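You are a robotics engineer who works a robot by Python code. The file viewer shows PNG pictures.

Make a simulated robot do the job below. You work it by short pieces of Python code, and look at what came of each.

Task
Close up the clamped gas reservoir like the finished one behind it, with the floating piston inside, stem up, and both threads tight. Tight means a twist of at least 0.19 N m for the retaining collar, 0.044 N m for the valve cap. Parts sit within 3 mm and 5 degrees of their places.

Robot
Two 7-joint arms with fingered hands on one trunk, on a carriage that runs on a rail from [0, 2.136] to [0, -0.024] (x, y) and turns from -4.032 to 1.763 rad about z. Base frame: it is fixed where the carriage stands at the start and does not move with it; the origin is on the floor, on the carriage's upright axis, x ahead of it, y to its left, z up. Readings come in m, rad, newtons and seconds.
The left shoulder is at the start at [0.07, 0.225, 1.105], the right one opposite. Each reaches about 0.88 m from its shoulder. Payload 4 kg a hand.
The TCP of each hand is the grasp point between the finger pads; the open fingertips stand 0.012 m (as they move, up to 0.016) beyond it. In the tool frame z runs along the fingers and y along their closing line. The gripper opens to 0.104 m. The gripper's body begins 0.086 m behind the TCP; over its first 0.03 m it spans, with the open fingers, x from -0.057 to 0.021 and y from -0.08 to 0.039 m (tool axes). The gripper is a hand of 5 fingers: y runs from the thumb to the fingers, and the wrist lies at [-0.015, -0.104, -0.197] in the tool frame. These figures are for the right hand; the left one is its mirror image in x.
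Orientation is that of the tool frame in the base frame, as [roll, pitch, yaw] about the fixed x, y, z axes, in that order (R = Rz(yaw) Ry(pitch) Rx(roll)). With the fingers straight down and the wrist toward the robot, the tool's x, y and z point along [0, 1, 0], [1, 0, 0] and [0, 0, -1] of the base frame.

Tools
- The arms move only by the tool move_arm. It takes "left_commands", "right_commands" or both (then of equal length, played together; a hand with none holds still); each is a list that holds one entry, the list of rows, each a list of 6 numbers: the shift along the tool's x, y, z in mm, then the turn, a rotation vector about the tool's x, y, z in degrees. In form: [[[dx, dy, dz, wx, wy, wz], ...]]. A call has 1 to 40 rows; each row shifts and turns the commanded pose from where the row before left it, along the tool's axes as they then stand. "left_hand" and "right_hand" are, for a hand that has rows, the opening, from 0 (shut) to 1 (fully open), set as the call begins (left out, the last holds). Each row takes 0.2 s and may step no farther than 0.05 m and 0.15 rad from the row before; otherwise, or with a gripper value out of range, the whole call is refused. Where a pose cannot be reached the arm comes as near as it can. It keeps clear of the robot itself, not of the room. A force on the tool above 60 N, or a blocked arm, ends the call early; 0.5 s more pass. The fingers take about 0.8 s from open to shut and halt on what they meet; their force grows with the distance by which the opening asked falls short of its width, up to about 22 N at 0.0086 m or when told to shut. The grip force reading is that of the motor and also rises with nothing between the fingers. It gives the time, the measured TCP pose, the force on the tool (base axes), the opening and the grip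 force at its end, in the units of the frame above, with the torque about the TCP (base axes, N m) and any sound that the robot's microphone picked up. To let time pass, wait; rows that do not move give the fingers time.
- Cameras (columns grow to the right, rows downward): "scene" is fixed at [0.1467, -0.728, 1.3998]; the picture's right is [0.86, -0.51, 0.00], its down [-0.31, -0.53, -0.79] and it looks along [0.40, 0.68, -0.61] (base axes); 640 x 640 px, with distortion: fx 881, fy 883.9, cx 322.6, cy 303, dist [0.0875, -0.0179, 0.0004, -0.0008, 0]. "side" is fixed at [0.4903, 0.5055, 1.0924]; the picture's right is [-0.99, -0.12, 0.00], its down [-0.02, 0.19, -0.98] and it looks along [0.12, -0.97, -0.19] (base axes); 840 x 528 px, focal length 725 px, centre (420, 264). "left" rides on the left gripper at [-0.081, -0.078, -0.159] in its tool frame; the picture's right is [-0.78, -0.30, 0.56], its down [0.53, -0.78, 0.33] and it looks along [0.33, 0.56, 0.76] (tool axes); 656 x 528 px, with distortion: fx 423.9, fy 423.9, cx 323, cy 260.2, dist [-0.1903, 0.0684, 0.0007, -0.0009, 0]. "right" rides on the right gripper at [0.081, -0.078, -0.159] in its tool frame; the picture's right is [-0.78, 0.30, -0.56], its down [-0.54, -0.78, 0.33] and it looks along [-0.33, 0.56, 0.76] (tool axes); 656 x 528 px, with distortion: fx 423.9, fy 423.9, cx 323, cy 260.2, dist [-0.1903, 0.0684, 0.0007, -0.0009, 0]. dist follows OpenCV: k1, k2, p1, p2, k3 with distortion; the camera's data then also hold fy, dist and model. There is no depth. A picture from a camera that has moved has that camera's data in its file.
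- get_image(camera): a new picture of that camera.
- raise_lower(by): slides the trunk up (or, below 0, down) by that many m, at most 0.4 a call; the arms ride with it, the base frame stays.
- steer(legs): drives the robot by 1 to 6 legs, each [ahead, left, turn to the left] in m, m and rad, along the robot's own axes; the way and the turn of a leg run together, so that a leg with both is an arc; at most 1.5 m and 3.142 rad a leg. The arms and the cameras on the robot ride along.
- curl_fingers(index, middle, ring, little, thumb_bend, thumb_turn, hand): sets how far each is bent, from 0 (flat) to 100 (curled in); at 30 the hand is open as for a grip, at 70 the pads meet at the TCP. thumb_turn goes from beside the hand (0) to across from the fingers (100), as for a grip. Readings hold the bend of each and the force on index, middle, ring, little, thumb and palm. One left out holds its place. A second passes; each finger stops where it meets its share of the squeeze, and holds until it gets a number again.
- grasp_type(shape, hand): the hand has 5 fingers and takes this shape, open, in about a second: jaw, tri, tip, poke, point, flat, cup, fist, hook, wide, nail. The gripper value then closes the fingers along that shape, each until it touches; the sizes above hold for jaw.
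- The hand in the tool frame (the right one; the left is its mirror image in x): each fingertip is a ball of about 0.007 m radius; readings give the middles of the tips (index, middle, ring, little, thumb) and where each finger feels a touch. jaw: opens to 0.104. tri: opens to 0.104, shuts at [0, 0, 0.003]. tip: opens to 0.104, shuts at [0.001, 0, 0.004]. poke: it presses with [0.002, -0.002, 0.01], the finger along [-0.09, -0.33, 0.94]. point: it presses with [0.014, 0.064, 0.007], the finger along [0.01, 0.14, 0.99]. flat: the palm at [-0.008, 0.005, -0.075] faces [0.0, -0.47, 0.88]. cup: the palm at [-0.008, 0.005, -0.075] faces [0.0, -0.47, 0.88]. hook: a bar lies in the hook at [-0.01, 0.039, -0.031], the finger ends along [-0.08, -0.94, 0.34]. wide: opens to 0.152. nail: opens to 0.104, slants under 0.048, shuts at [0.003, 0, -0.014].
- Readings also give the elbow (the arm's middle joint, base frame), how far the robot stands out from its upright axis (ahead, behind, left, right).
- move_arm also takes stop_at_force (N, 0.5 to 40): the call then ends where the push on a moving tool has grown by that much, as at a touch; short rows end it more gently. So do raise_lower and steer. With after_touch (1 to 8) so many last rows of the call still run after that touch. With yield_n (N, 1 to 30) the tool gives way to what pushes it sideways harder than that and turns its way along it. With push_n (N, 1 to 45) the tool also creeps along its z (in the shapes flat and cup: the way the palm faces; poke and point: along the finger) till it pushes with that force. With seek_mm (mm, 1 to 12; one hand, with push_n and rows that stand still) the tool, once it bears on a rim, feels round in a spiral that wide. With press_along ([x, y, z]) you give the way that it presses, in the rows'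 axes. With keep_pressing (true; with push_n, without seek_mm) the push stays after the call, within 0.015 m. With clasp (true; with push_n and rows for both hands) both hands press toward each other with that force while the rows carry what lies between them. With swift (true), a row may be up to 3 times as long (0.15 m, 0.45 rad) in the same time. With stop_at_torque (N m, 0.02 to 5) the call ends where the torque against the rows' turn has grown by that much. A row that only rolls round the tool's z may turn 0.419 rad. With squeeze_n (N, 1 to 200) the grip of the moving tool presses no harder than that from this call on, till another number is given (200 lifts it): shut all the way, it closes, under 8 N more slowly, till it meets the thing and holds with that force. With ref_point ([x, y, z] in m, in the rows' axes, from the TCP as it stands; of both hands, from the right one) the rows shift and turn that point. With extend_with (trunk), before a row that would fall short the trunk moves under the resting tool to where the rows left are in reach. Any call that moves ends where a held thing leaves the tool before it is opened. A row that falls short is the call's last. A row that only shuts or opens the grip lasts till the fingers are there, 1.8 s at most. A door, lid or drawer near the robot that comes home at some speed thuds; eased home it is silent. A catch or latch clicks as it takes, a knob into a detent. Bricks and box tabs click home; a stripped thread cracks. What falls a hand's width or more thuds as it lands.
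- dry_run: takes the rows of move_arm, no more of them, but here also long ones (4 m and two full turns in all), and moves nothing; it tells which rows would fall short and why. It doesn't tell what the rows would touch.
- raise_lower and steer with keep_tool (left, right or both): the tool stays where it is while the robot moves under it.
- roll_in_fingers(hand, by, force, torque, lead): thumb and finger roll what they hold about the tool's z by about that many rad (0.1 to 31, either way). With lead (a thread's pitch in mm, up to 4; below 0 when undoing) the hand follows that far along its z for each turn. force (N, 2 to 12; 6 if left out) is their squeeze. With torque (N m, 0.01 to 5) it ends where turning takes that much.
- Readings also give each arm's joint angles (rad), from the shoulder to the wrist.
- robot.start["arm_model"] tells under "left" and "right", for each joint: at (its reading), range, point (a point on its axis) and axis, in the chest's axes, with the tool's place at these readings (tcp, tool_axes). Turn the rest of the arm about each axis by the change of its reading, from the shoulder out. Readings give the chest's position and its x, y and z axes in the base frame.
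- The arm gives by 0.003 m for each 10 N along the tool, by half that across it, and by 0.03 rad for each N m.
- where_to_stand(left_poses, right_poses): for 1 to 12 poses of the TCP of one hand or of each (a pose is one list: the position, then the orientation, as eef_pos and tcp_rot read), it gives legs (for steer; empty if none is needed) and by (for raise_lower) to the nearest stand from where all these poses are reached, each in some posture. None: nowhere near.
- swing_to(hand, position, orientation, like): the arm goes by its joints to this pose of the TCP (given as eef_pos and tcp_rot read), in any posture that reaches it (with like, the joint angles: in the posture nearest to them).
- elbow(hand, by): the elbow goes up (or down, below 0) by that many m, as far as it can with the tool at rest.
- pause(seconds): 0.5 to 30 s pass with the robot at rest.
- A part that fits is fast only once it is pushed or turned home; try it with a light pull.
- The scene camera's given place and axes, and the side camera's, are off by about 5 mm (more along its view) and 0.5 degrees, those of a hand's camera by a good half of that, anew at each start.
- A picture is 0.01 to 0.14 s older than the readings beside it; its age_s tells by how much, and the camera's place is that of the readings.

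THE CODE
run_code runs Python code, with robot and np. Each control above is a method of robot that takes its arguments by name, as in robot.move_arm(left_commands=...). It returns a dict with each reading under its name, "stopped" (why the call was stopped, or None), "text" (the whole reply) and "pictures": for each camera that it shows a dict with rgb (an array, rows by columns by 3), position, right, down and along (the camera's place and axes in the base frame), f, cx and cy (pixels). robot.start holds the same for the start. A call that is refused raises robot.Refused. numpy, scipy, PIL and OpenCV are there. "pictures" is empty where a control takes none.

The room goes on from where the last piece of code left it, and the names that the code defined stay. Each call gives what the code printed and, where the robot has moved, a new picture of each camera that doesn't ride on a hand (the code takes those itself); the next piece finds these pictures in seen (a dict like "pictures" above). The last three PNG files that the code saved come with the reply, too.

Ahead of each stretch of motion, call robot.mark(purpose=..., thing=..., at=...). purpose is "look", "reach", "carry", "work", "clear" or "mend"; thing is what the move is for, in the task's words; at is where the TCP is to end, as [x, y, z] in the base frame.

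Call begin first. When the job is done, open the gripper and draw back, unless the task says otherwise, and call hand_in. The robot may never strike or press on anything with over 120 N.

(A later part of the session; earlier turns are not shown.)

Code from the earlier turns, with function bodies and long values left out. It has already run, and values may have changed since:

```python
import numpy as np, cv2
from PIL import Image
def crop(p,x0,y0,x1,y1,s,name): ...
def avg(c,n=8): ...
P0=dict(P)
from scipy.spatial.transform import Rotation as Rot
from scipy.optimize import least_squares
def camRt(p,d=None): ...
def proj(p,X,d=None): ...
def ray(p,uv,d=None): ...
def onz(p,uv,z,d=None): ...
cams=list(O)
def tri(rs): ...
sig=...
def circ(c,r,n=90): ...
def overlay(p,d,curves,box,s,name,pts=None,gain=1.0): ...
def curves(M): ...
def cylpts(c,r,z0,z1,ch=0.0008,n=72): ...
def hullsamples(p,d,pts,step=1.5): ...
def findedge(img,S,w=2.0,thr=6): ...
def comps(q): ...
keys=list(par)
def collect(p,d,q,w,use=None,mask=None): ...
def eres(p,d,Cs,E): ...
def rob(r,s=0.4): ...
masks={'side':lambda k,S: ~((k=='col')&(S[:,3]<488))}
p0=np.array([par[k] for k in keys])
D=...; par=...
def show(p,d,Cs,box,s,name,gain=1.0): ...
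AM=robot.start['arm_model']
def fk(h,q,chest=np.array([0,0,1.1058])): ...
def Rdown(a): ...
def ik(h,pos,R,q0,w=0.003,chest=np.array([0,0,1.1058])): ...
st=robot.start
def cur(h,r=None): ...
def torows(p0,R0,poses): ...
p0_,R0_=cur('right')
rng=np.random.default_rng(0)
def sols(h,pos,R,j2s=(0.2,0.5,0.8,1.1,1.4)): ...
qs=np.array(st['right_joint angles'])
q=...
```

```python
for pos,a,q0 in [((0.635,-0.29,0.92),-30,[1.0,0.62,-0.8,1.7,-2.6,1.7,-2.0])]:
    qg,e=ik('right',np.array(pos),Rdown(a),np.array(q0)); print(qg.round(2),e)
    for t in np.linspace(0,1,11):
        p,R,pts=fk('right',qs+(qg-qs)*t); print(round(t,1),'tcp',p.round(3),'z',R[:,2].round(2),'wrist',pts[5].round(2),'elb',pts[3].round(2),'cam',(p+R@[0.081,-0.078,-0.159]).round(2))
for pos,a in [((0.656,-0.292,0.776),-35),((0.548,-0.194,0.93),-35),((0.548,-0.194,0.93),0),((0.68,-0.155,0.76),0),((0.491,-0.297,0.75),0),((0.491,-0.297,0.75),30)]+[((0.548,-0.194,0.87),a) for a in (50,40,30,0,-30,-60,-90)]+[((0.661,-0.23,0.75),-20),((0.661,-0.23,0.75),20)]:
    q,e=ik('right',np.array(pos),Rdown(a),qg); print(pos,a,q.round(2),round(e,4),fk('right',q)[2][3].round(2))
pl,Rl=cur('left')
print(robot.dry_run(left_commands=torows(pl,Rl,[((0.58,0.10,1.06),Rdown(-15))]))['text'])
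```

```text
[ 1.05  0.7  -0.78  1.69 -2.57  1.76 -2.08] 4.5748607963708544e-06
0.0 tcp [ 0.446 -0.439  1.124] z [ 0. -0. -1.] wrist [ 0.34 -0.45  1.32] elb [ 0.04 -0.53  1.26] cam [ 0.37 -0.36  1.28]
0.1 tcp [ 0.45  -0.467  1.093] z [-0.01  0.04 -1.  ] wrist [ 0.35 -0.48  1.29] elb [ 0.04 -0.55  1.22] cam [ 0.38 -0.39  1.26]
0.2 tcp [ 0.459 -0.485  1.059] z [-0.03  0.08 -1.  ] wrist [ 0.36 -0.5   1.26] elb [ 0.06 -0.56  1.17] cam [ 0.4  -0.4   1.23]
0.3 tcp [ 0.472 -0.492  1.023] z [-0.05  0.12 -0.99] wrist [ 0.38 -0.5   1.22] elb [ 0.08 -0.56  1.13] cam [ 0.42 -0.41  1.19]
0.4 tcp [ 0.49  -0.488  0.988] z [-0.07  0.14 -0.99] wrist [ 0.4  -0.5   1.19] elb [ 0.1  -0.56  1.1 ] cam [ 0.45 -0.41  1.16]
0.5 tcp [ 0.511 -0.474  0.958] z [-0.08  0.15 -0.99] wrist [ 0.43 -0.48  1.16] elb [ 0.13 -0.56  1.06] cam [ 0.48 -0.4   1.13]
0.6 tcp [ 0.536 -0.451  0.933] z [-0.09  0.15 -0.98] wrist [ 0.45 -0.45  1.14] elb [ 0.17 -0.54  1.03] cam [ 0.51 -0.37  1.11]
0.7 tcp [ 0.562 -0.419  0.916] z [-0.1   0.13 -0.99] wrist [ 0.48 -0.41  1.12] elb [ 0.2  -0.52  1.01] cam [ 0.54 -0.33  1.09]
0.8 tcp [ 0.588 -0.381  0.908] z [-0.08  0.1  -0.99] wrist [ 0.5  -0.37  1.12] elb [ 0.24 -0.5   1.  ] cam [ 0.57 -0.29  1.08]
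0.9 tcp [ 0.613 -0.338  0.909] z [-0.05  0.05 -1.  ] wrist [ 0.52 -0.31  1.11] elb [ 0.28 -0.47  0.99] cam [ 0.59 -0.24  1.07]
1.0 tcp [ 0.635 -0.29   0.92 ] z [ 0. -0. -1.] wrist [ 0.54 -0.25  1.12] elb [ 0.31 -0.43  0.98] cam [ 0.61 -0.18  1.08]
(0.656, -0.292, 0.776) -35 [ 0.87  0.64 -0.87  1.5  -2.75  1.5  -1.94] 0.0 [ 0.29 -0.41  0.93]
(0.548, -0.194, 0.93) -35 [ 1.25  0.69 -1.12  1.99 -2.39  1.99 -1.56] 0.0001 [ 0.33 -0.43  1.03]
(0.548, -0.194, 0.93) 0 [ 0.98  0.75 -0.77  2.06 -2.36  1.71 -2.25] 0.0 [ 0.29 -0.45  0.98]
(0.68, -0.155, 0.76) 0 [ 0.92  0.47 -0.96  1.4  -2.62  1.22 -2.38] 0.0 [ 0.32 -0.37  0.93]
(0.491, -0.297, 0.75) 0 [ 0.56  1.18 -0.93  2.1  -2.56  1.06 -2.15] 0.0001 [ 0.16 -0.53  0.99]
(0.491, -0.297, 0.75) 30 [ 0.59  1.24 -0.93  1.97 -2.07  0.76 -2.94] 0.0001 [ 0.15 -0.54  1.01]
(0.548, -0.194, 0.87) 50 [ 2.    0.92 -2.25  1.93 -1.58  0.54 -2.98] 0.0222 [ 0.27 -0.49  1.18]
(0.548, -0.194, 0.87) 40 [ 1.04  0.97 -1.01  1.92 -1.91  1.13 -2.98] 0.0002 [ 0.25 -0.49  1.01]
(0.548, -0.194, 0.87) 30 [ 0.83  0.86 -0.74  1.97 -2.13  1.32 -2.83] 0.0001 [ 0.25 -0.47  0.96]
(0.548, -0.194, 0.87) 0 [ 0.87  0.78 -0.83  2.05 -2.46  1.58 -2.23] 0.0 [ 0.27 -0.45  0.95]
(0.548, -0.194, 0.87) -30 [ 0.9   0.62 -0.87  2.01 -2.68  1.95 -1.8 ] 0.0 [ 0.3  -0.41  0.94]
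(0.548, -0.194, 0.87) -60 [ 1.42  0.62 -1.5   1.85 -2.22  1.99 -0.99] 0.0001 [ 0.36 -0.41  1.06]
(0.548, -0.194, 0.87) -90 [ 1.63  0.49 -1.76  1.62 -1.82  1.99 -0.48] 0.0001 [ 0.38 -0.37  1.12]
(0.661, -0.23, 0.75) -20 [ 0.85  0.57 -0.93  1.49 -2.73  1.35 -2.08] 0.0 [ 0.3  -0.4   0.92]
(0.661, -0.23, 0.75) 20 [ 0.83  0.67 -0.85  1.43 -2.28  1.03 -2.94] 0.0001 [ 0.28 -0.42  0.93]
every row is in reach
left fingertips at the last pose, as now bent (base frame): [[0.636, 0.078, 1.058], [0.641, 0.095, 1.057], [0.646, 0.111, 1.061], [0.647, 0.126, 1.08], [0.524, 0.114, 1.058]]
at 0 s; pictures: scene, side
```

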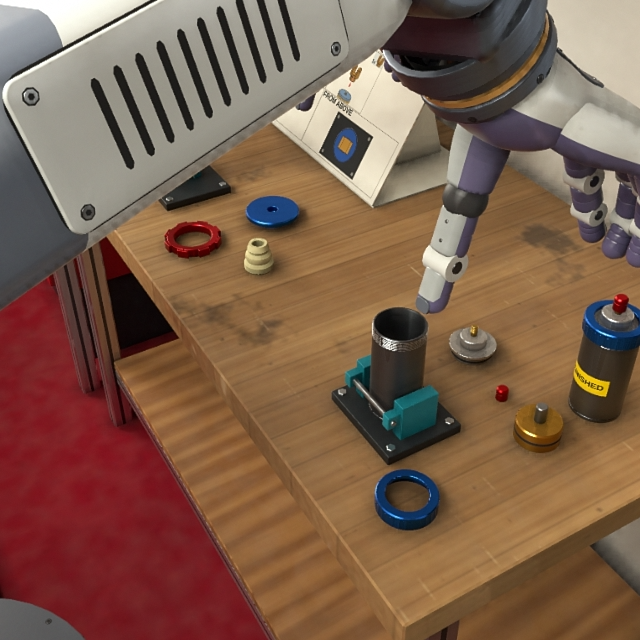

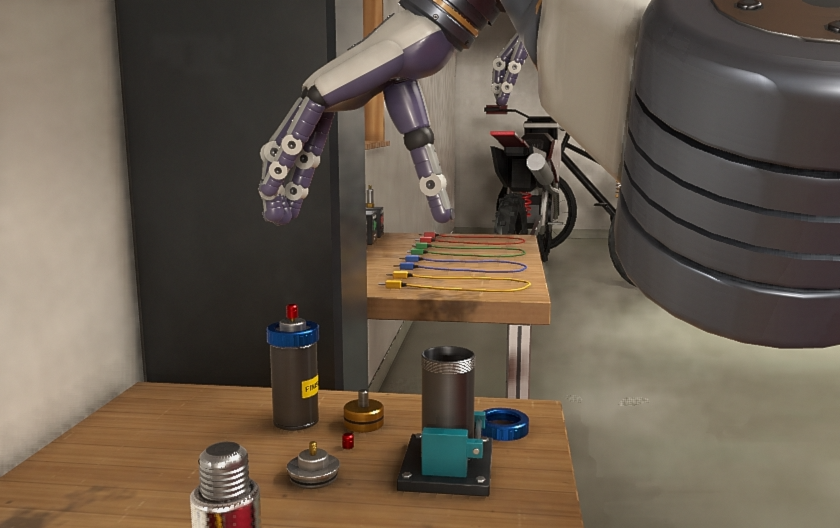

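```python
def brief(r,h='right'):
    global st
    st=r
    p,R=cur(h,r)
    print('t',r['clock'],'stopped',r['stopped'],'pos',p,'a',round(np.degrees(np.arctan2(R[1,1],R[0,1])),1),'z',R[:,2].round(3))
    print(' F',r[h+'_ft_force'],'T',r[h+'_wrist_torque'],'open',r[h+'_opening'],'grip',r[h+'_grasp_force'],'ff',r[h+'_finger forces'])
    print(' tips',r[h+'_fingertips'],'bend',r[h+'_bend'])
    print(' q',r[h+'_joint angles'],'elb',r[h+'_elbow'],'chest',r['chest position'])
    ex={k:v for k,v in r.items() if k not in robot.start and k!='pictures'}
    if ex: print(' extra',ex)
def eul(R): return [float(v) for v in Rot.from_matrix(R).as_euler('xyz')]
robot.mark(purpose='reach',thing='floating piston',at=[0.656,-0.292,0.777])
r=robot.grasp_type(shape='tip',hand='right'); brief(r)
r=robot.swing_to(hand='right',position=[0.64,-0.29,0.925],orientation=eul(Rdown(-30)),like=[1.05,0.7,-0.78,1.69,-2.57,1.76,-2.08]); brief(r)
P1={c:avg(c,6) for c in ['right','scene','side']}; st1=st
show(P1['right'],D['right'],{k:v for k,v in comps(par).items() if k in('pis','pst','vc','col','fco','fvc','ftu')},(0,0,656,528),2,'a.png');
```

```text
t 0.9 stopped None pos [ 0.4452 -0.4382  1.1238] a -0.0 z [ 0.002 -0.001 -1.   ]
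 F [0.5, 0.5, 0.1] T [0.01, 0.01, 0.02] open 0.1033 grip 0.1 ff [0.0, 0.0, 0.0, 0.0, 0.0, 0.0]
 tips [[0.0008, 0.0582, 0.002], [-0.0091, -0.0046, -0.0413], [-0.0253, -0.0068, -0.052], [-0.0372, -0.0079, -0.0559], [0.0001, -0.0593, 0.0019]] bend [31.0, 90.0, 93.0, 92.0, 30.0, 97.0]
 q [0.349, 2.051, -0.026, 1.908, -1.216, 1.112, -2.82] elb [0.0336, -0.526, 1.2583] chest [0.0004, 0.0008, 1.1058]
t 4.1 stopped None pos [ 0.6394 -0.2914  0.9249] a -30.0 z [-0.001  0.001 -1.   ]
 F [0.0, 0.3, 0.1] T [-0.01, 0.02, 0.0] open 0.1039 grip 0.0 ff [0.0, 0.1, 0.0, 0.1, 0.0, 0.0]
 tips [[0.0013, 0.0582, 0.0016], [-0.0089, -0.0041, -0.0471], [-0.0245, -0.0066, -0.0548], [-0.0357, -0.0079, -0.0621], [0.0004, -0.0594, 0.0025]] bend [30.0, 93.0, 95.0, 96.0, 30.0, 97.0]
 q [1.096, 0.716, -0.829, 1.67, -2.536, 1.738, -2.061] elb [0.3137, -0.436, 0.9974] chest [-0.0001, 0.0007, 1.1056]
at 4 s; pictures: scene, side, a.png
```

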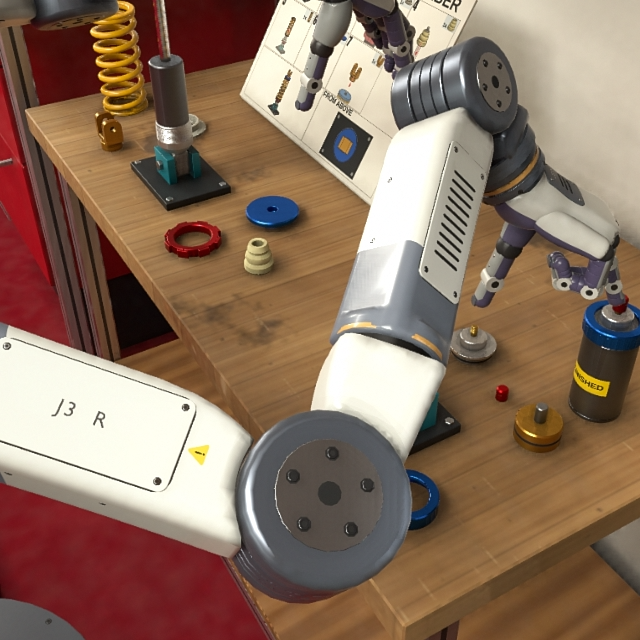

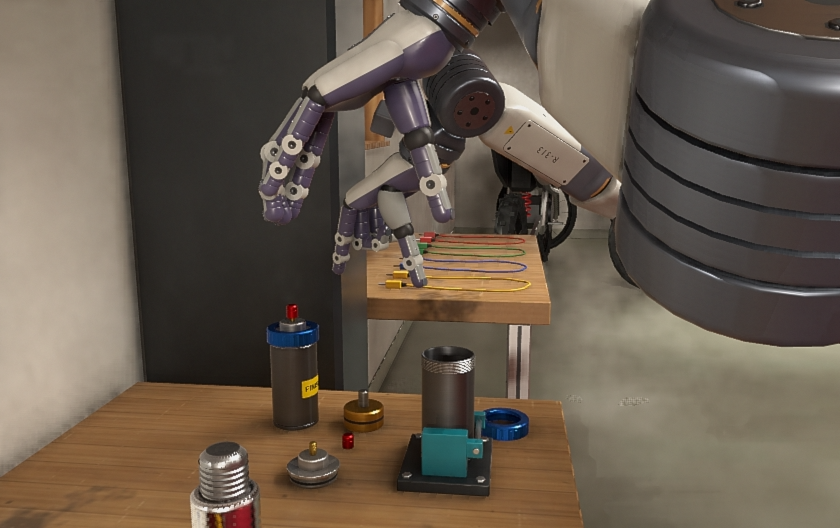

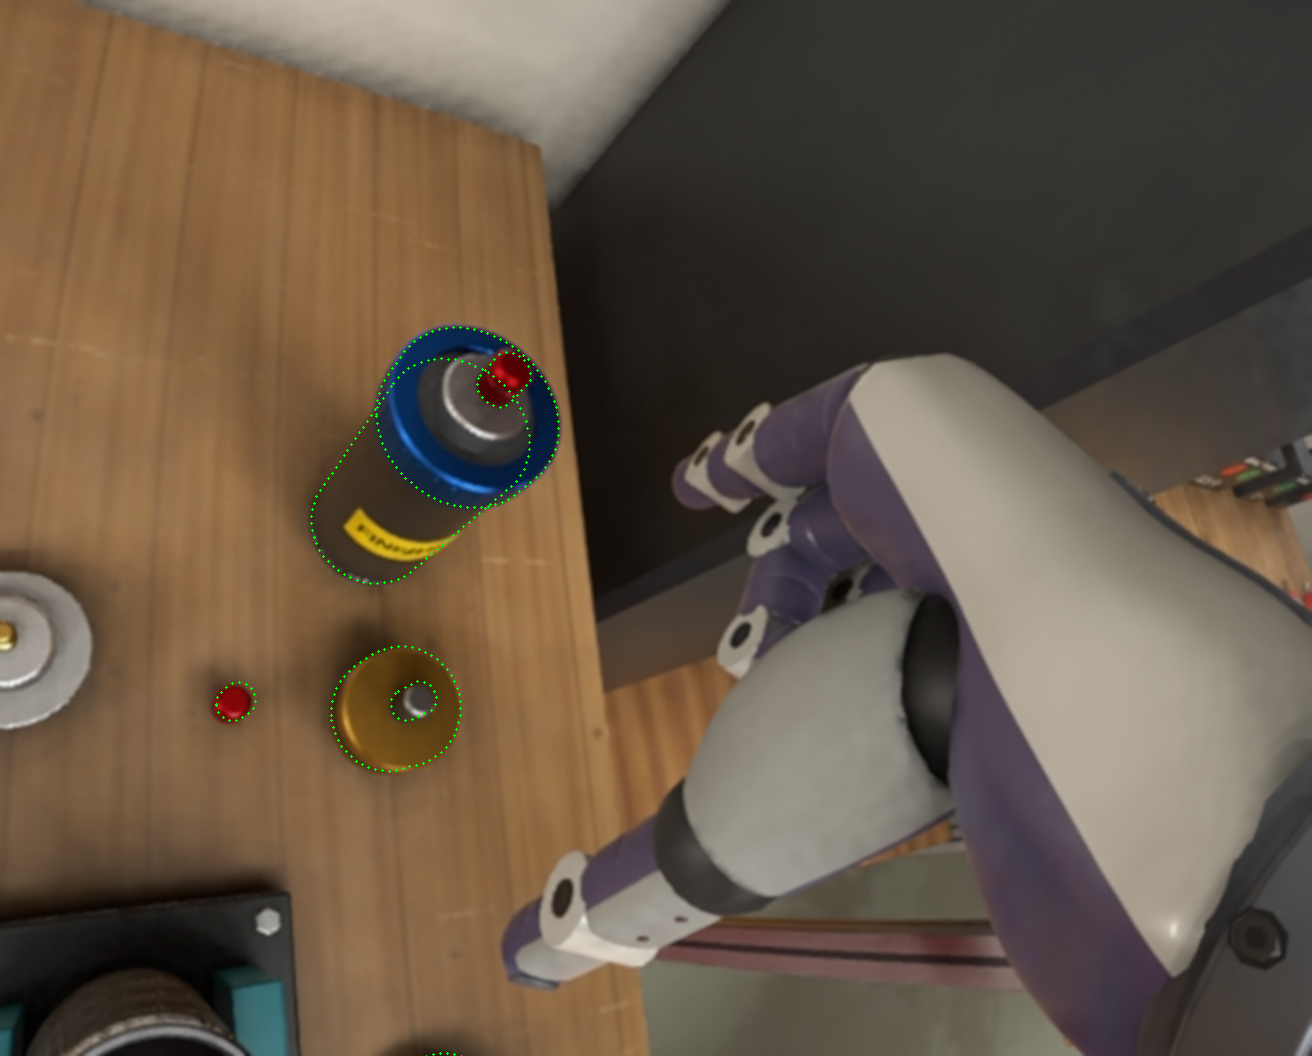

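```python
b=onz(P1['scene'],(180,176),0.752,D['scene']); print('shock base',b)
c,v=ray(P1['side'],(224,445),D['side']); print('rod top',c+v*(b[1]-c[1])/v[1])
print('spring',onz(P1['scene'],(124,103),0.74,D['scene']))
views=[(c,P0[c],None,masks.get(c)) for c in cams]+[('right',P1['right'],['pis','pst','vc','fco','fvc','ftu','efl','ebo'],None)]
def bundle(views,ws=(2,1.5)):
    global D,par,Cov
    nv=len(views); ex=np.zeros((nv,6))
    for w in ws:
        E=[collect(p,D[c]+ex[i],par,w,use=u,mask=m) for i,(c,p,u,m) in enumerate(views)]
        hv=[i for i,v in enumerate(views) if v[0] in('left','right')]; n=24+len(keys)
        def res(x):
            q=dict(zip(keys,x[24:n])); Cs=comps(q); r=[]
            for i,(c,p,u,m) in enumerate(views):
                j=cams.index(c); d=x[6*j:6*j+6]
                if i in hv: e=x[n+6*hv.index(i):n+6*hv.index(i)+6]; d=d+e; r.append(e/np.array([.0003]*3+[.0008]*3))
                r.append(0.5*rob(eres(p,d,Cs,E[i])))
            for j,c in enumerate(cams): r.append(x[6*j:6*j+6]/sig[c])
            r.append((x[24:n]-p0)/0.005); return np.concatenate(r)
        s=least_squares(res,np.r_[np.concatenate([D[c] for c in cams]),[par[k] for k in keys],ex[hv].ravel()],x_scale=0.001,max_nfev=20)
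        D={c:s.x[6*i:6*i+6] for i,c in enumerate(cams)}; par=dict(zip(keys,s.x[24:n])); ex[hv]=s.x[n:].reshape(-1,6)
    Cov=np.linalg.inv(s.jac.T@s.jac); sd=np.sqrt(np.diag(Cov))[24:n]
    print(' '.join(f"{k}={par[k]*1000:.1f}({e*1000:.1f})" for k,e in zip(keys,sd))); print(D); print(ex[hv]); return ex
ex=bundle(views)
def tipsbase(r,h='right'):
    p,R=cur(h,r); return p+np.array(r[h+'_fingertips'])@R.T
def ballcurves(p,d,C,r=0.007):
    R,c=camRt(p,d); t=np.linspace(0,2*np.pi,24,endpoint=False); out=[]
    for x in C:
        v=(x-c)/np.linalg.norm(x-c); a=np.cross(v,[0.1,0.2,1]); a/=np.linalg.norm(a); b=np.cross(v,a)
        out.append(x+r*(np.outer(np.cos(t),a)+np.outer(np.sin(t),b)))
    return out
T=tipsbase(st)[[0,4]]
overlay(P1['side'],D['side'],ballcurves(P1['side'],D['side'],T),(320,180,450,300),8,'a.png',gain=1.5)
overlay(P1['scene'],D['scene'],ballcurves(P1['scene'],D['scene'],T),(460,200,640,320),7,'b.png',gain=1.5)
overlay(P1['right'],D['right'],ballcurves(P1['right'],D['right'],T),(230,190,420,510),3.5,'c.png',gain=1.5);
```

```text
shock base [0.5456 0.3635 0.752 ]
rod top [0.5507 0.3635 1.0233]
spring [0.5697 0.6604 0.74  ]
zt=742.0(1.3) tx=548.9(0.9) ty=-193.7(1.0) tr=26.4(0.1) tz=865.2(1.2) px=656.8(0.9) py=-290.7(0.9) pr=23.4(0.1) ph=23.0(0.2) psr=5.9(0.1) psh=42.3(0.4) ex=680.3(0.9) ey=-154.7(1.0) er=26.6(0.1) eh0=10.0(5.0) eh1=14.0(0.3) ebr=15.0(0.1) ebh=25.1(0.3) esh=36.2(0.5) vx=661.7(0.9) vy=-229.5(0.9) vr=6.2(0.1) vh=13.9(0.3) cx=493.0(0.9) cy=-296.1(0.9) cr=29.6(0.1) chh=16.1(0.2) fx=738.4(0.9) fy=-287.4(0.9) fc1=859.9(1.2) fv=885.0(1.2) fr=26.6(0.1)
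{'scene': array([ 0.0038, -0.006 ,  0.0037,  0.0018,  0.0012, -0.0033]), 'side': array([ 0.0003, -0.0014,  0.0031,  0.0008,  0.0054,  0.0048]), 'right': array([-0.0002,  0.0001,  0.0034, -0.0016,  0.001 ,  0.0007]), 'left': array([-0.0004,  0.0004,  0.0007, -0.0005,  0.0033, -0.0023])}
[[ 0.     -0.0002 -0.0003 -0.0004  0.0006 -0.0004]
 [-0.      0.      0.     -0.      0.0002 -0.0002]
 [-0.      0.0002  0.0004  0.0003 -0.0005  0.0005]]
at 4 s; pictures: a.png, b.png, c.png
```

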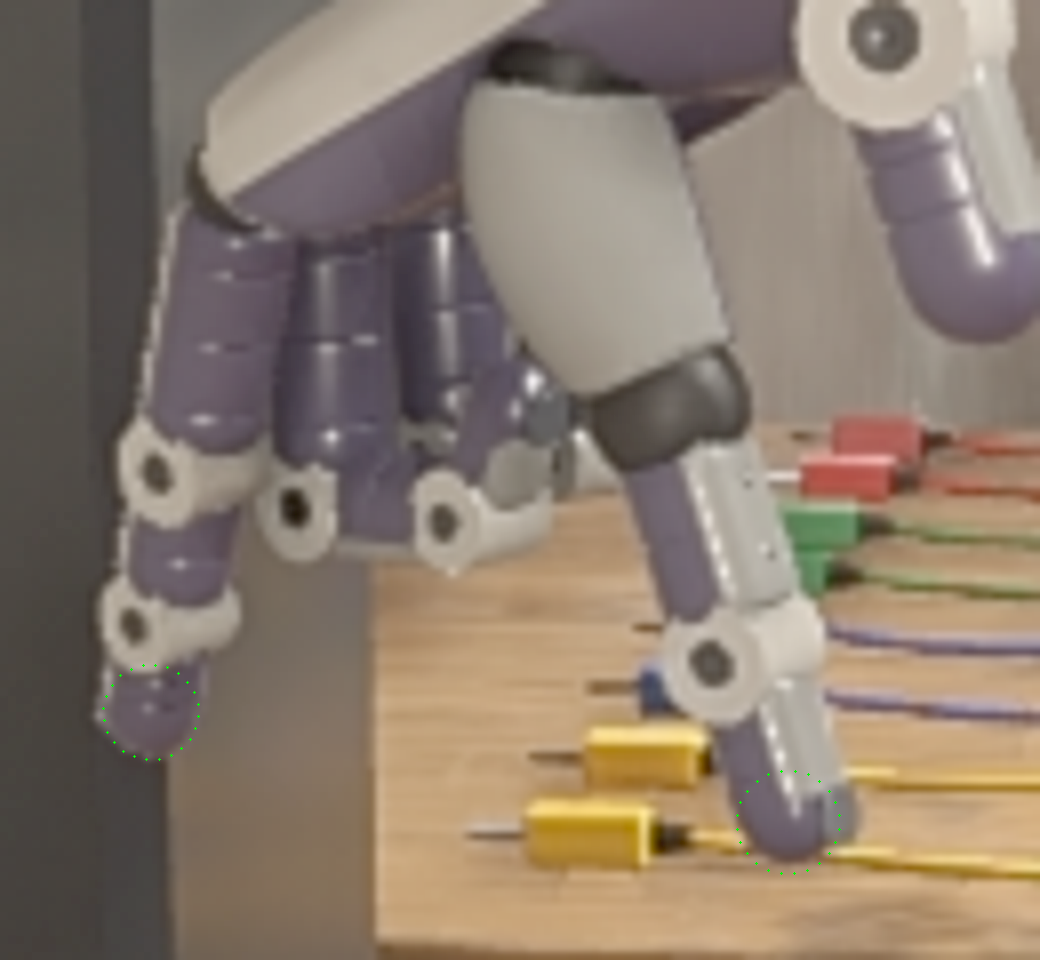

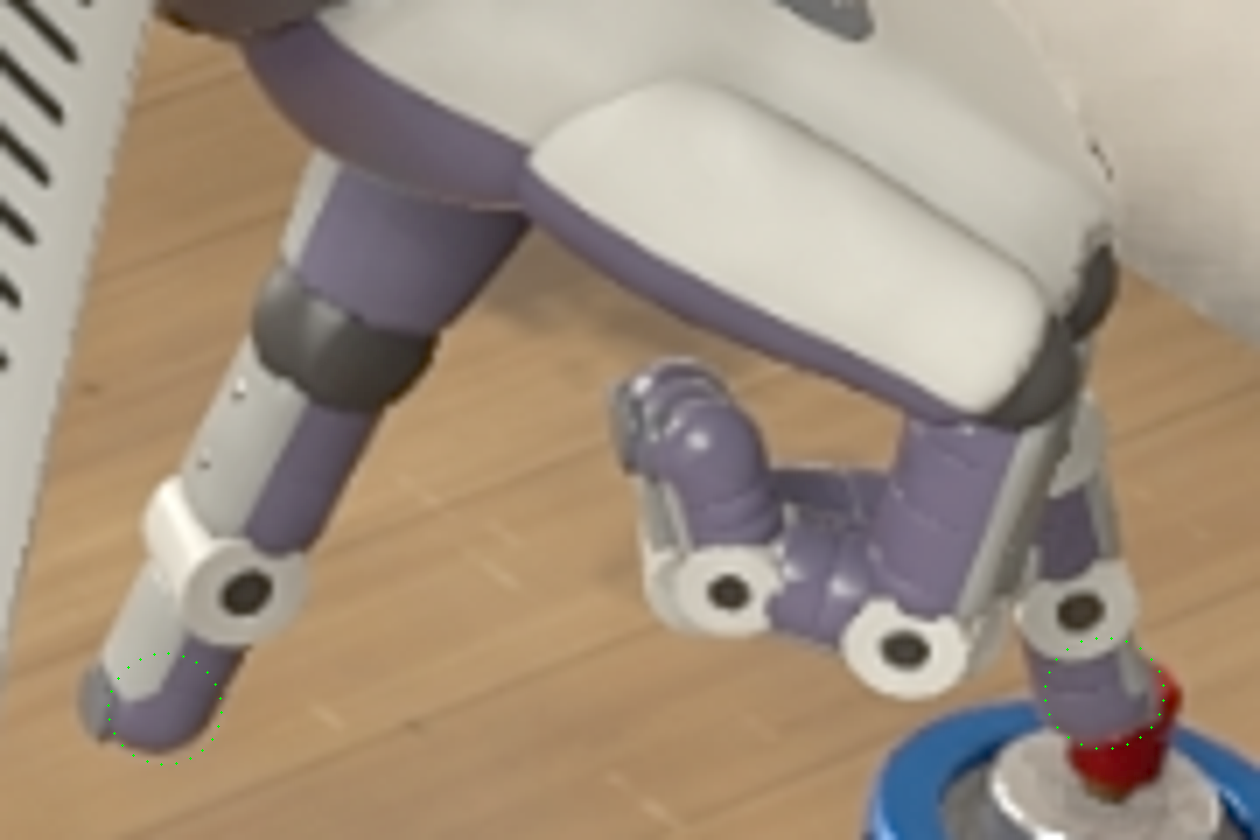

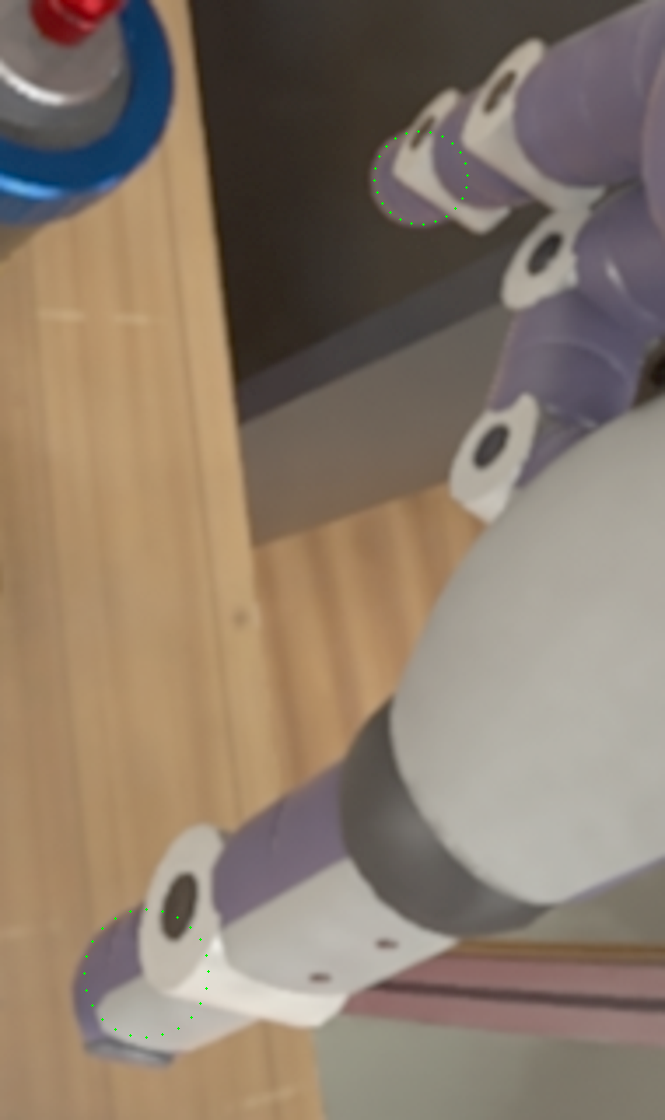

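```python
from scipy.spatial.transform import Slerp
from scipy.interpolate import BSpline
def path(p0,R0,ctrl,R1,vmax=0.035,wmax=0.11,n=None,turn_by=1.0,nmin=3):
    # smooth curve from p0 through the control polygon to ctrl[-1], eased
    Pp=np.vstack([p0]+[np.array(c,float) for c in ctrl]); m=len(Pp); k=min(3,m-1) if m!=4 else 2
    if m>4: k=2
    kn=np.r_[np.zeros(k),np.linspace(0,1,m-k+1),np.ones(k)]
    Cv=BSpline(kn,Pp,k)(np.linspace(0,1,400)); L=np.r_[0,np.cumsum(np.linalg.norm(np.diff(Cv,axis=0),axis=1))]
    rv=Rot.from_matrix(R0.T@R1).as_rotvec(); ang=np.linalg.norm(rv)
    if n is None: n=int(max(nmin,np.ceil(1.35*L[-1]/vmax),np.ceil(1.35*ang/turn_by/wmax)))
    u=np.arange(1,n+1)/n; e=0.3*u+0.7*(3*u**2-2*u**3)
    out=[]
    for s_ in e:
        p=np.array([np.interp(s_*L[-1],L,Cv[:,i]) for i in range(3)]) if L[-1]>1e-7 else Pp[-1]
        out.append((p,R0@Rot.from_rotvec(rv*min(1,s_/turn_by)).as_matrix()))
    return out
def rowsfor(h,ctrl,R1,**kw):
    p,R=cur(h); return torows(p,R,path(p,R,ctrl,R1,**kw))
Rg=Rdown(-42)
gp=np.array([par['px'],par['py'],0.7815])-Rg@[0.0007,0,0]
rr=rowsfor('right',[(gp[0]-0.004,gp[1],0.89),(gp[0],gp[1],0.84),gp],Rg,n=10,turn_by=0.5)
ll=rowsfor('left',[(0.57,0.10,1.07)],Rdown(-15),n=10)
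d=robot.dry_run(right_commands=rr,left_commands=ll); print(d['text'])
if 'fall short' not in d['text']:
    robot.mark(purpose='reach',thing='floating piston',at=[float(v) for v in gp])
    r=robot.move_arm(right_commands=rr,left_commands=ll,right_hand=0.28); brief(r); print(r['left_eef_pos'],r['left_elbow'])
    P2={c:avg(c,6) for c in ['right','scene','side']}; st2=st
    show(P2['right'],D['right'],{k:v for k,v in comps(par).items() if k in('pis','pst','vc','fco','fvc','ftu')},(0,0,656,528),2,'a.png');
```

```text
every row is in reach
left fingertips at the last pose, as now bent (base frame): [[0.626, 0.079, 1.068], [0.631, 0.095, 1.067], [0.636, 0.111, 1.071], [0.637, 0.126, 1.09], [0.514, 0.115, 1.069]]
right fingertips at the last pose, as now bent (base frame): [[0.701, -0.328, 0.78], [0.648, -0.294, 0.829], [0.635, -0.304, 0.836], [0.627, -0.311, 0.842], [0.612, -0.25, 0.779]]
t 6.5 stopped None pos [ 0.6572 -0.2894  0.7825] a -42.1 z [-0.001 -0.003 -1.   ]
 F [0.2, 0.7, 0.0] T [0.0, 0.03, 0.01] open 0.0283 grip 0.0 ff [0.0, 0.0, 0.0, 0.0, 0.0, 0.0]
 tips [[0.0004, 0.022, 0.0032], [-0.0089, -0.0041, -0.0471], [-0.0245, -0.0066, -0.0548], [-0.0359, -0.008, -0.0618], [-0.0002, -0.0213, 0.003]] bend [58.0, 93.0, 95.0, 96.0, 59.0, 100.0]
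 q [1.042, 0.675, -1.136, 1.477, -2.625, 1.524, -1.703] elb [0.3134, -0.4218, 0.9745] chest [-0.0006, -0.0002, 1.107]
 extra {"left joints allow a turn about the tool's z of": [2.269, -2.443], "right joints allow a turn about the tool's z of": [1.571, -1.047]}
[0.5703, 0.0993, 1.0693] [0.369, 0.3879, 1.0914]
at 7 s; pictures: scene, side, a.png
```

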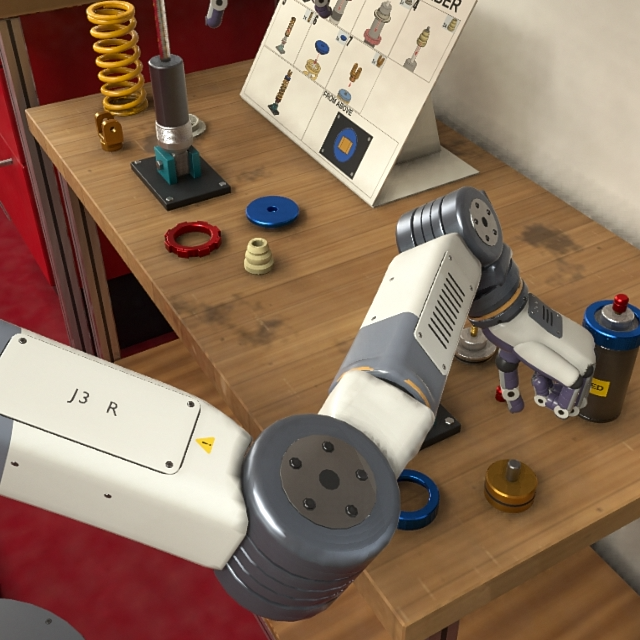

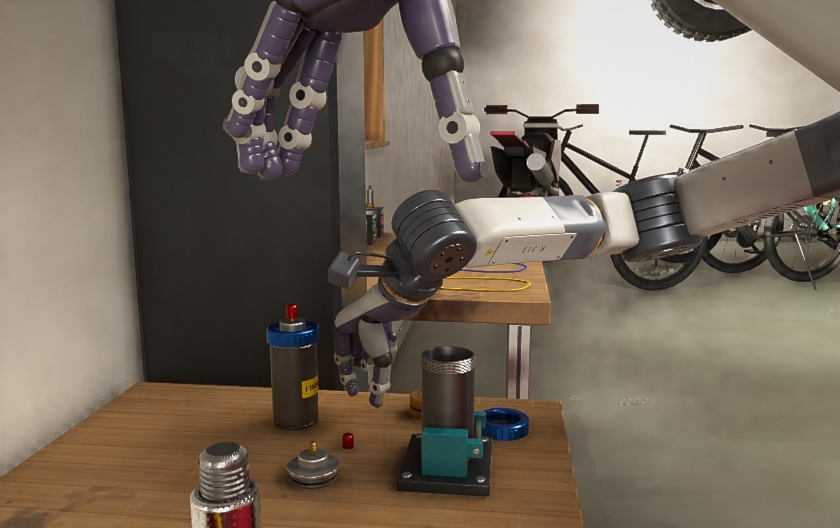

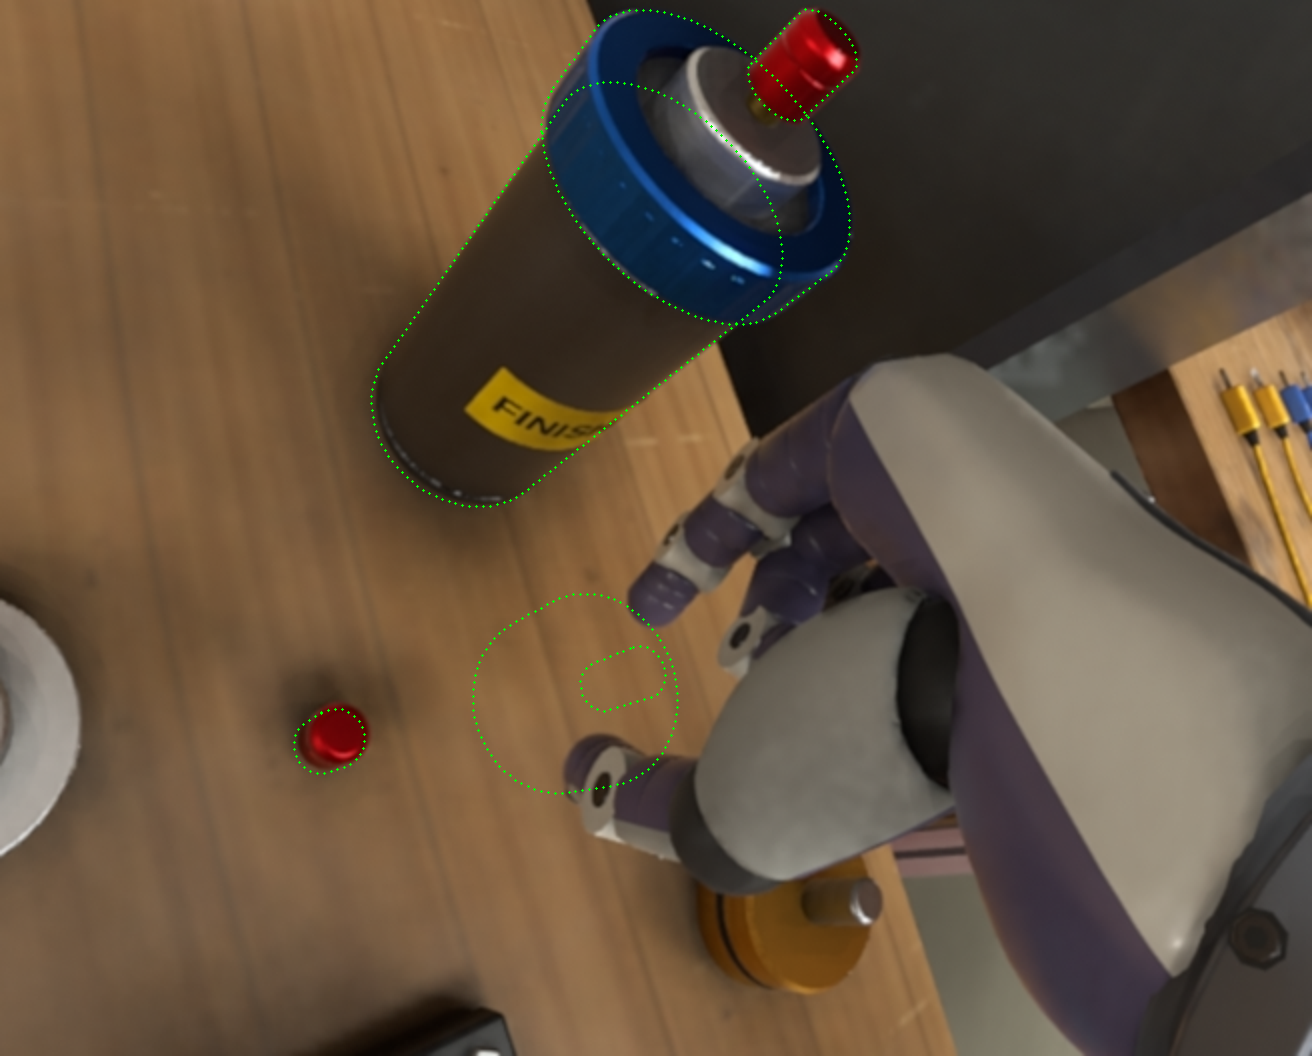

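```python
print(r['text'])
a=onz(P2['scene'],(513,464),par['zt']+par['psh'],D['scene']); b=onz(P2['right'],(432,451),par['zt']+par['psh'],D['right']); print(a,b)
old=dict(par)
def fitpart(vs,kx,use,init,ws=(3,2,1.5),extra=()):
    q=dict(par); q.update(dict(zip(kx,init)))
    for w in ws:
        E=[collect(p,d,q,w,use=use,mask=m) for p,d,m in vs]
        def res(x):
            qq=dict(q); qq.update(dict(zip(kx,x))); Cs=comps(qq)
            return np.concatenate([rob(eres(p,d,Cs,e)) for (p,d,m),e in zip(vs,E)])
        s=least_squares(res,[q[k] for k in kx],x_scale=0.001); q.update(dict(zip(kx,s.x)))
    return s.x
print('scene',fitpart([(P2['scene'],D['scene'],None)],['px','py'],['pis','pst'],a[:2]))
print('right',fitpart([(P2['right'],D['right'],lambda k,S:S[:,4]>448)],['px','py'],['pis','pst'],a[:2]))
for nm,kx,use in [('vc',['vx','vy'],['vc']),('end',['ex','ey'],['efl','ebo','est']),('fin',['fx','fy'],['fco','fvc','ftu'])]:
    print(nm,[par[k] for k in kx],[fitpart([(PP['side'],D['side'],None)],kx,use,[par[k] for k in kx]) for PP in (P0,P2)])
dif=lambda a,b: np.clip(np.abs(a['rgb'].astype(int)-b['rgb']).sum(-1)*2,0,255).astype(np.uint8)
Image.fromarray(np.hstack([dif(P1['scene'],P2['scene']),np.pad(dif(P1['side'],P2['side']),((0,112),(0,0)))])).save('a.png')
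crop(avg('scene',3),400,280,640,540,4,'b.png')
```

```text
clock: 6.5
left_eef_pos: [0.5703, 0.0993, 1.0693]
left_tcp_rot: [3.136, -0.003, 1.308]
left_ft_force: [-0.3, 0.4, -0.4]
left_wrist_torque: [0.0, 0.0, 0.0]
left_opening: 0.1037
left_grasp_force: 0.0
left_shape: jaw
left_bend: [30.0, 30.0, 30.0, 30.0, 30.0, 97.0]
left_finger forces: [0.0, 0.0, 0.1, 0.1, 0.0, 0.1]
left_fingertips: [[-0.006, 0.0585, 0.0032], [0.011, 0.0587, 0.0035], [0.0278, 0.0596, 0.0003], [0.042, 0.0572, -0.0196], [-0.0006, -0.0589, 0.0019]]
left_joint angles: [1.487, 0.548, -0.958, 1.798, 1.096, -1.721, 0.784]
left_elbow: [0.369, 0.3879, 1.0914]
right_eef_pos: [0.6572, -0.2894, 0.7825]
right_tcp_rot: [3.14, 0.003, 0.836]
right_ft_force: [0.2, 0.7, 0.0]
right_wrist_torque: [0.0, 0.03, 0.01]
right_opening: 0.0283
right_grasp_force: 0.0
right_shape: tip
right_bend: [58.0, 93.0, 95.0, 96.0, 59.0, 100.0]
right_finger forces: [0.0, 0.0, 0.0, 0.0, 0.0, 0.0]
right_fingertips: [[0.0004, 0.022, 0.0032], [-0.0089, -0.0041, -0.0471], [-0.0245, -0.0066, -0.0548], [-0.0359, -0.008, -0.0618], [-0.0002, -0.0213, 0.003]]
right_joint angles: [1.042, 0.675, -1.136, 1.477, -2.625, 1.524, -1.703]
right_elbow: [0.3134, -0.4218, 0.9745]
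left joints allow a turn about the tool's z of: [2.269, -2.443]
right joints allow a turn about the tool's z of: [1.571, -1.047]
trunk travel left (down, up): [-0.6, 0.34]
robot x, y, heading: [0.0002, -0.001, -0.0]
stands out: [0.699, 0.228, 2.356, 0.502]
chest position: [-0.0006, -0.0002, 1.107]
chest axes: [[1.0, 0.0, 0.0002], [0.0, 1.0, -0.0002], [-0.0002, 0.0002, 1.0]]
[ 0.5827 -0.3347  0.7843] [ 0.5854 -0.3337  0.7843]
scene [ 0.5842 -0.3343]
right [ 0.5852 -0.3356]
vc [np.float64(0.6616867542884648), np.float64(-0.22950866996227548)] [array([ 0.6616, -0.2283]), array([ 0.6616, -0.2286])]
end [np.float64(0.6803261765230523), np.float64(-0.15466756818025226)] [array([ 0.6802, -0.1546]), array([ 0.6802, -0.1547])]
fin [np.float64(0.738445311892925), np.float64(-0.28743223866140744)] [array([ 0.7386, -0.2878]), array([ 0.7386, -0.2877])]
at 7 s; pictures: a.png, b.png
```

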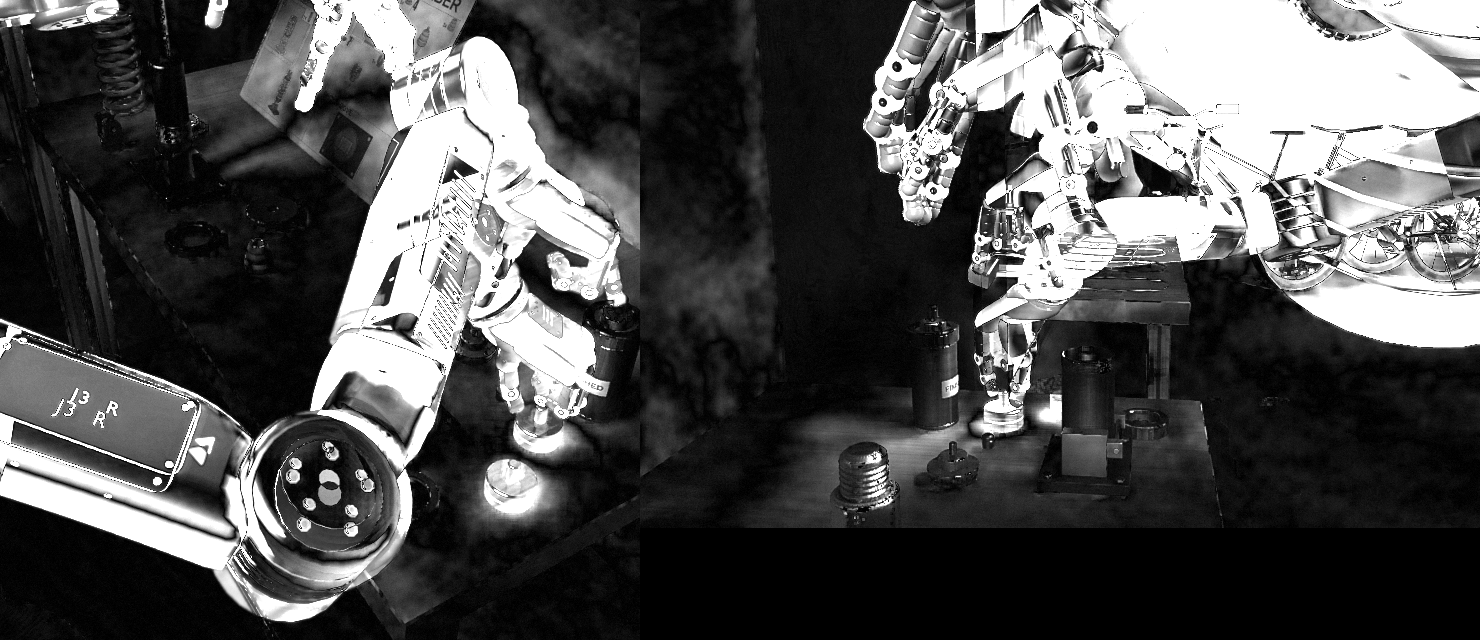

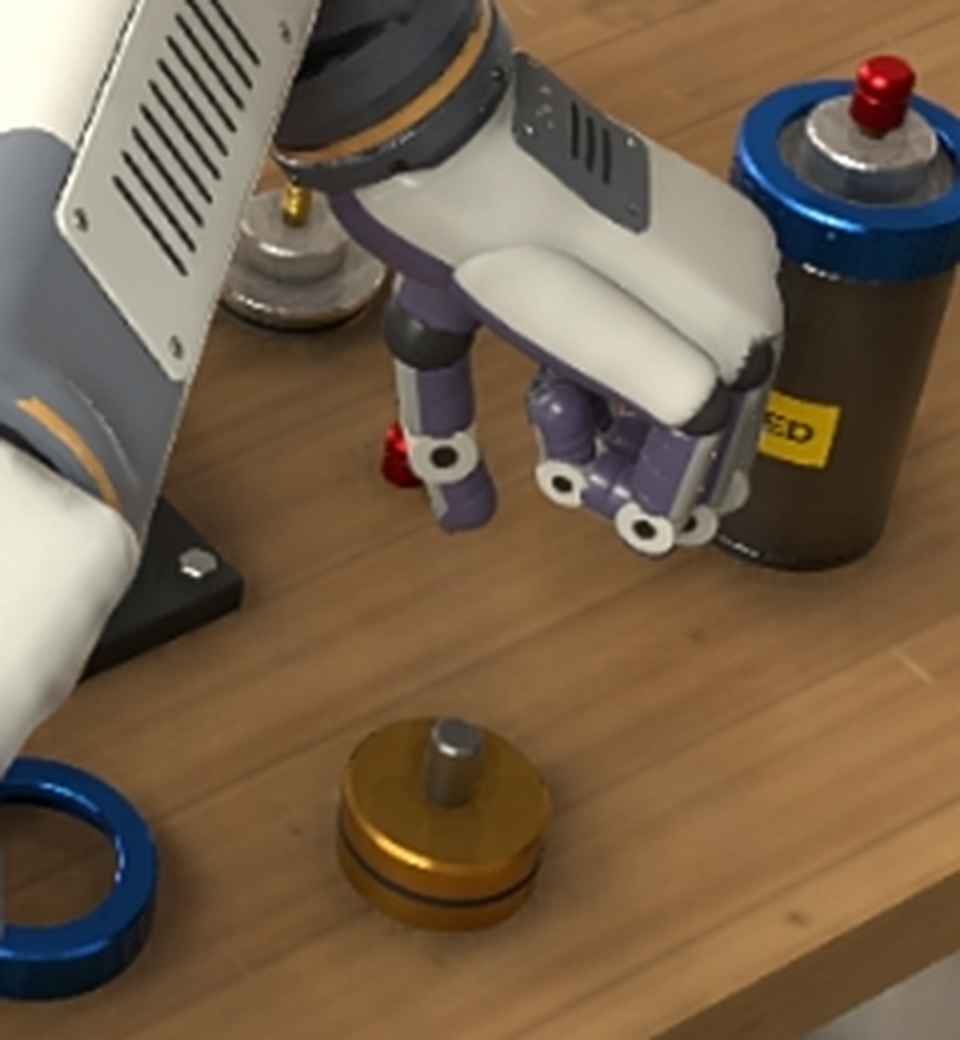

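```python
par['qx'],par['qy']=0.5847,-0.335; keys=list(par); p0=np.r_[p0,0.5847,-0.335]
_comps=comps
def comps(q):
    C=_comps(q); z=q['zt']
    C['pis2']=cylpts((q['qx'],q['qy']),q['pr'],z,z+q['ph']); C['pst2']=cylpts((q['qx'],q['qy']),q['psr'],z+q['ph'],z+q['psh']); return C
base=['tube','pis','pst','efl','ebo','est','vc','col','ftu','fco','fvc']
views=[(c,P0[c],base,masks.get(c)) for c in cams]+[('right',P1['right'],['pis','pst','vc','fco','fvc','ftu','efl','ebo'],None),
 ('right',P2['right'],['vc','fco','fvc','ftu','efl','pis2','pst2'],lambda k,S:(S[:,4]>447)|(k!='pis2')),('scene',P2['scene'],['pis2','pst2'],None)]
ex=bundle(views)
Rg=Rdown(-25)
gp=np.array([par['qx'],par['qy'],par['zt']+par['psh']-0.0035])-Rg@[0.0003,0,0]
p,R=cur('right')
rr=rowsfor('right',[p+[-0.01,-0.006,0.04],gp+[0,0,0.045],gp],Rg,n=8,turn_by=0.8)
d=robot.dry_run(right_commands=rr); print(d['text'],gp)
if 'fall short' not in d['text']:
    robot.mark(purpose='reach',thing='floating piston',at=[float(v) for v in gp])
    r=robot.move_arm(right_commands=rr); brief(r)
    P3={c:avg(c,6) for c in ['right','scene','side']}; st3=st
    show(P3['right'],D['right'],{k:v for k,v in comps(par).items() if k in('pis2','pst2','vc')},(150,200,450,480),4,'a.png');
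```

```text
zt=741.7(1.2) tx=548.0(0.8) ty=-194.3(0.8) tr=26.5(0.1) tz=865.0(1.2) px=655.8(0.7) py=-291.4(0.8) pr=23.5(0.1) ph=22.8(0.2) psr=6.0(0.1) psh=41.9(0.2) ex=679.5(0.8) ey=-155.3(0.8) er=26.6(0.1) eh0=10.0(5.0) eh1=13.9(0.3) ebr=15.0(0.1) ebh=25.0(0.3) esh=36.1(0.5) vx=660.8(0.8) vy=-230.0(0.8) vr=6.3(0.0) vh=14.0(0.2) cx=491.8(0.8) cy=-296.8(0.8) cr=29.7(0.1) chh=16.1(0.1) fx=737.6(0.8) fy=-288.3(0.8) fc1=859.4(1.2) fv=884.6(1.2) fr=26.8(0.1) qx=583.2(0.7) qy=-335.1(0.8)
{'scene': array([ 0.0032, -0.0054,  0.002 ,  0.0019,  0.001 , -0.0043]), 'side': array([ 0.0005, -0.0015,  0.0029,  0.0009,  0.0044,  0.0052]), 'right': array([ 0.0003,  0.0014,  0.003 , -0.0012,  0.0018, -0.0003]), 'left': array([ 0.0003,  0.0008,  0.0001, -0.0008,  0.003 , -0.003 ])}
[[ 0.0001 -0.0001 -0.0003 -0.0003  0.0004 -0.0003]
 [ 0.      0.      0.     -0.0001  0.0002 -0.0002]
 [ 0.0001 -0.      0.0007 -0.0002 -0.0013  0.0004]
 [-0.0002  0.0002 -0.0003  0.0004  0.001  -0.0001]]
every row is in reach
right fingertips at the last pose, as now bent (base frame): [[0.603, -0.345, 0.775], [0.575, -0.343, 0.826], [0.566, -0.356, 0.834], [0.56, -0.365, 0.841], [0.563, -0.327, 0.776]] [ 0.5831 -0.3354  0.7802]
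t 8.5 stopped None pos [ 0.5811 -0.3361  0.7795] a -25.0 z [ 0.005  0.001 -1.   ]
 F [0.1, -0.3, -0.4] T [-0.01, -0.02, -0.02] open 0.0284 grip 0.1 ff [0.0, 0.1, 0.1, 0.0, 0.1, 0.0]
 tips [[0.0004, 0.022, 0.0032], [-0.0089, -0.0041, -0.0471], [-0.0245, -0.0066, -0.0548], [-0.0359, -0.008, -0.0618], [-0.0001, -0.023, 0.0026]] bend [58.0, 93.0, 95.0, 96.0, 59.0, 100.0]
 q [0.92, 1.018, -1.126, 1.817, -2.531, 1.295, -1.873] elb [0.2307, -0.5067, 0.9972] chest [-0.0005, -0.0005, 1.107]
 extra {"right joints allow a turn about the tool's z of": [5.236, -0.698]}
at 8 s; pictures: scene, side, a.png
```

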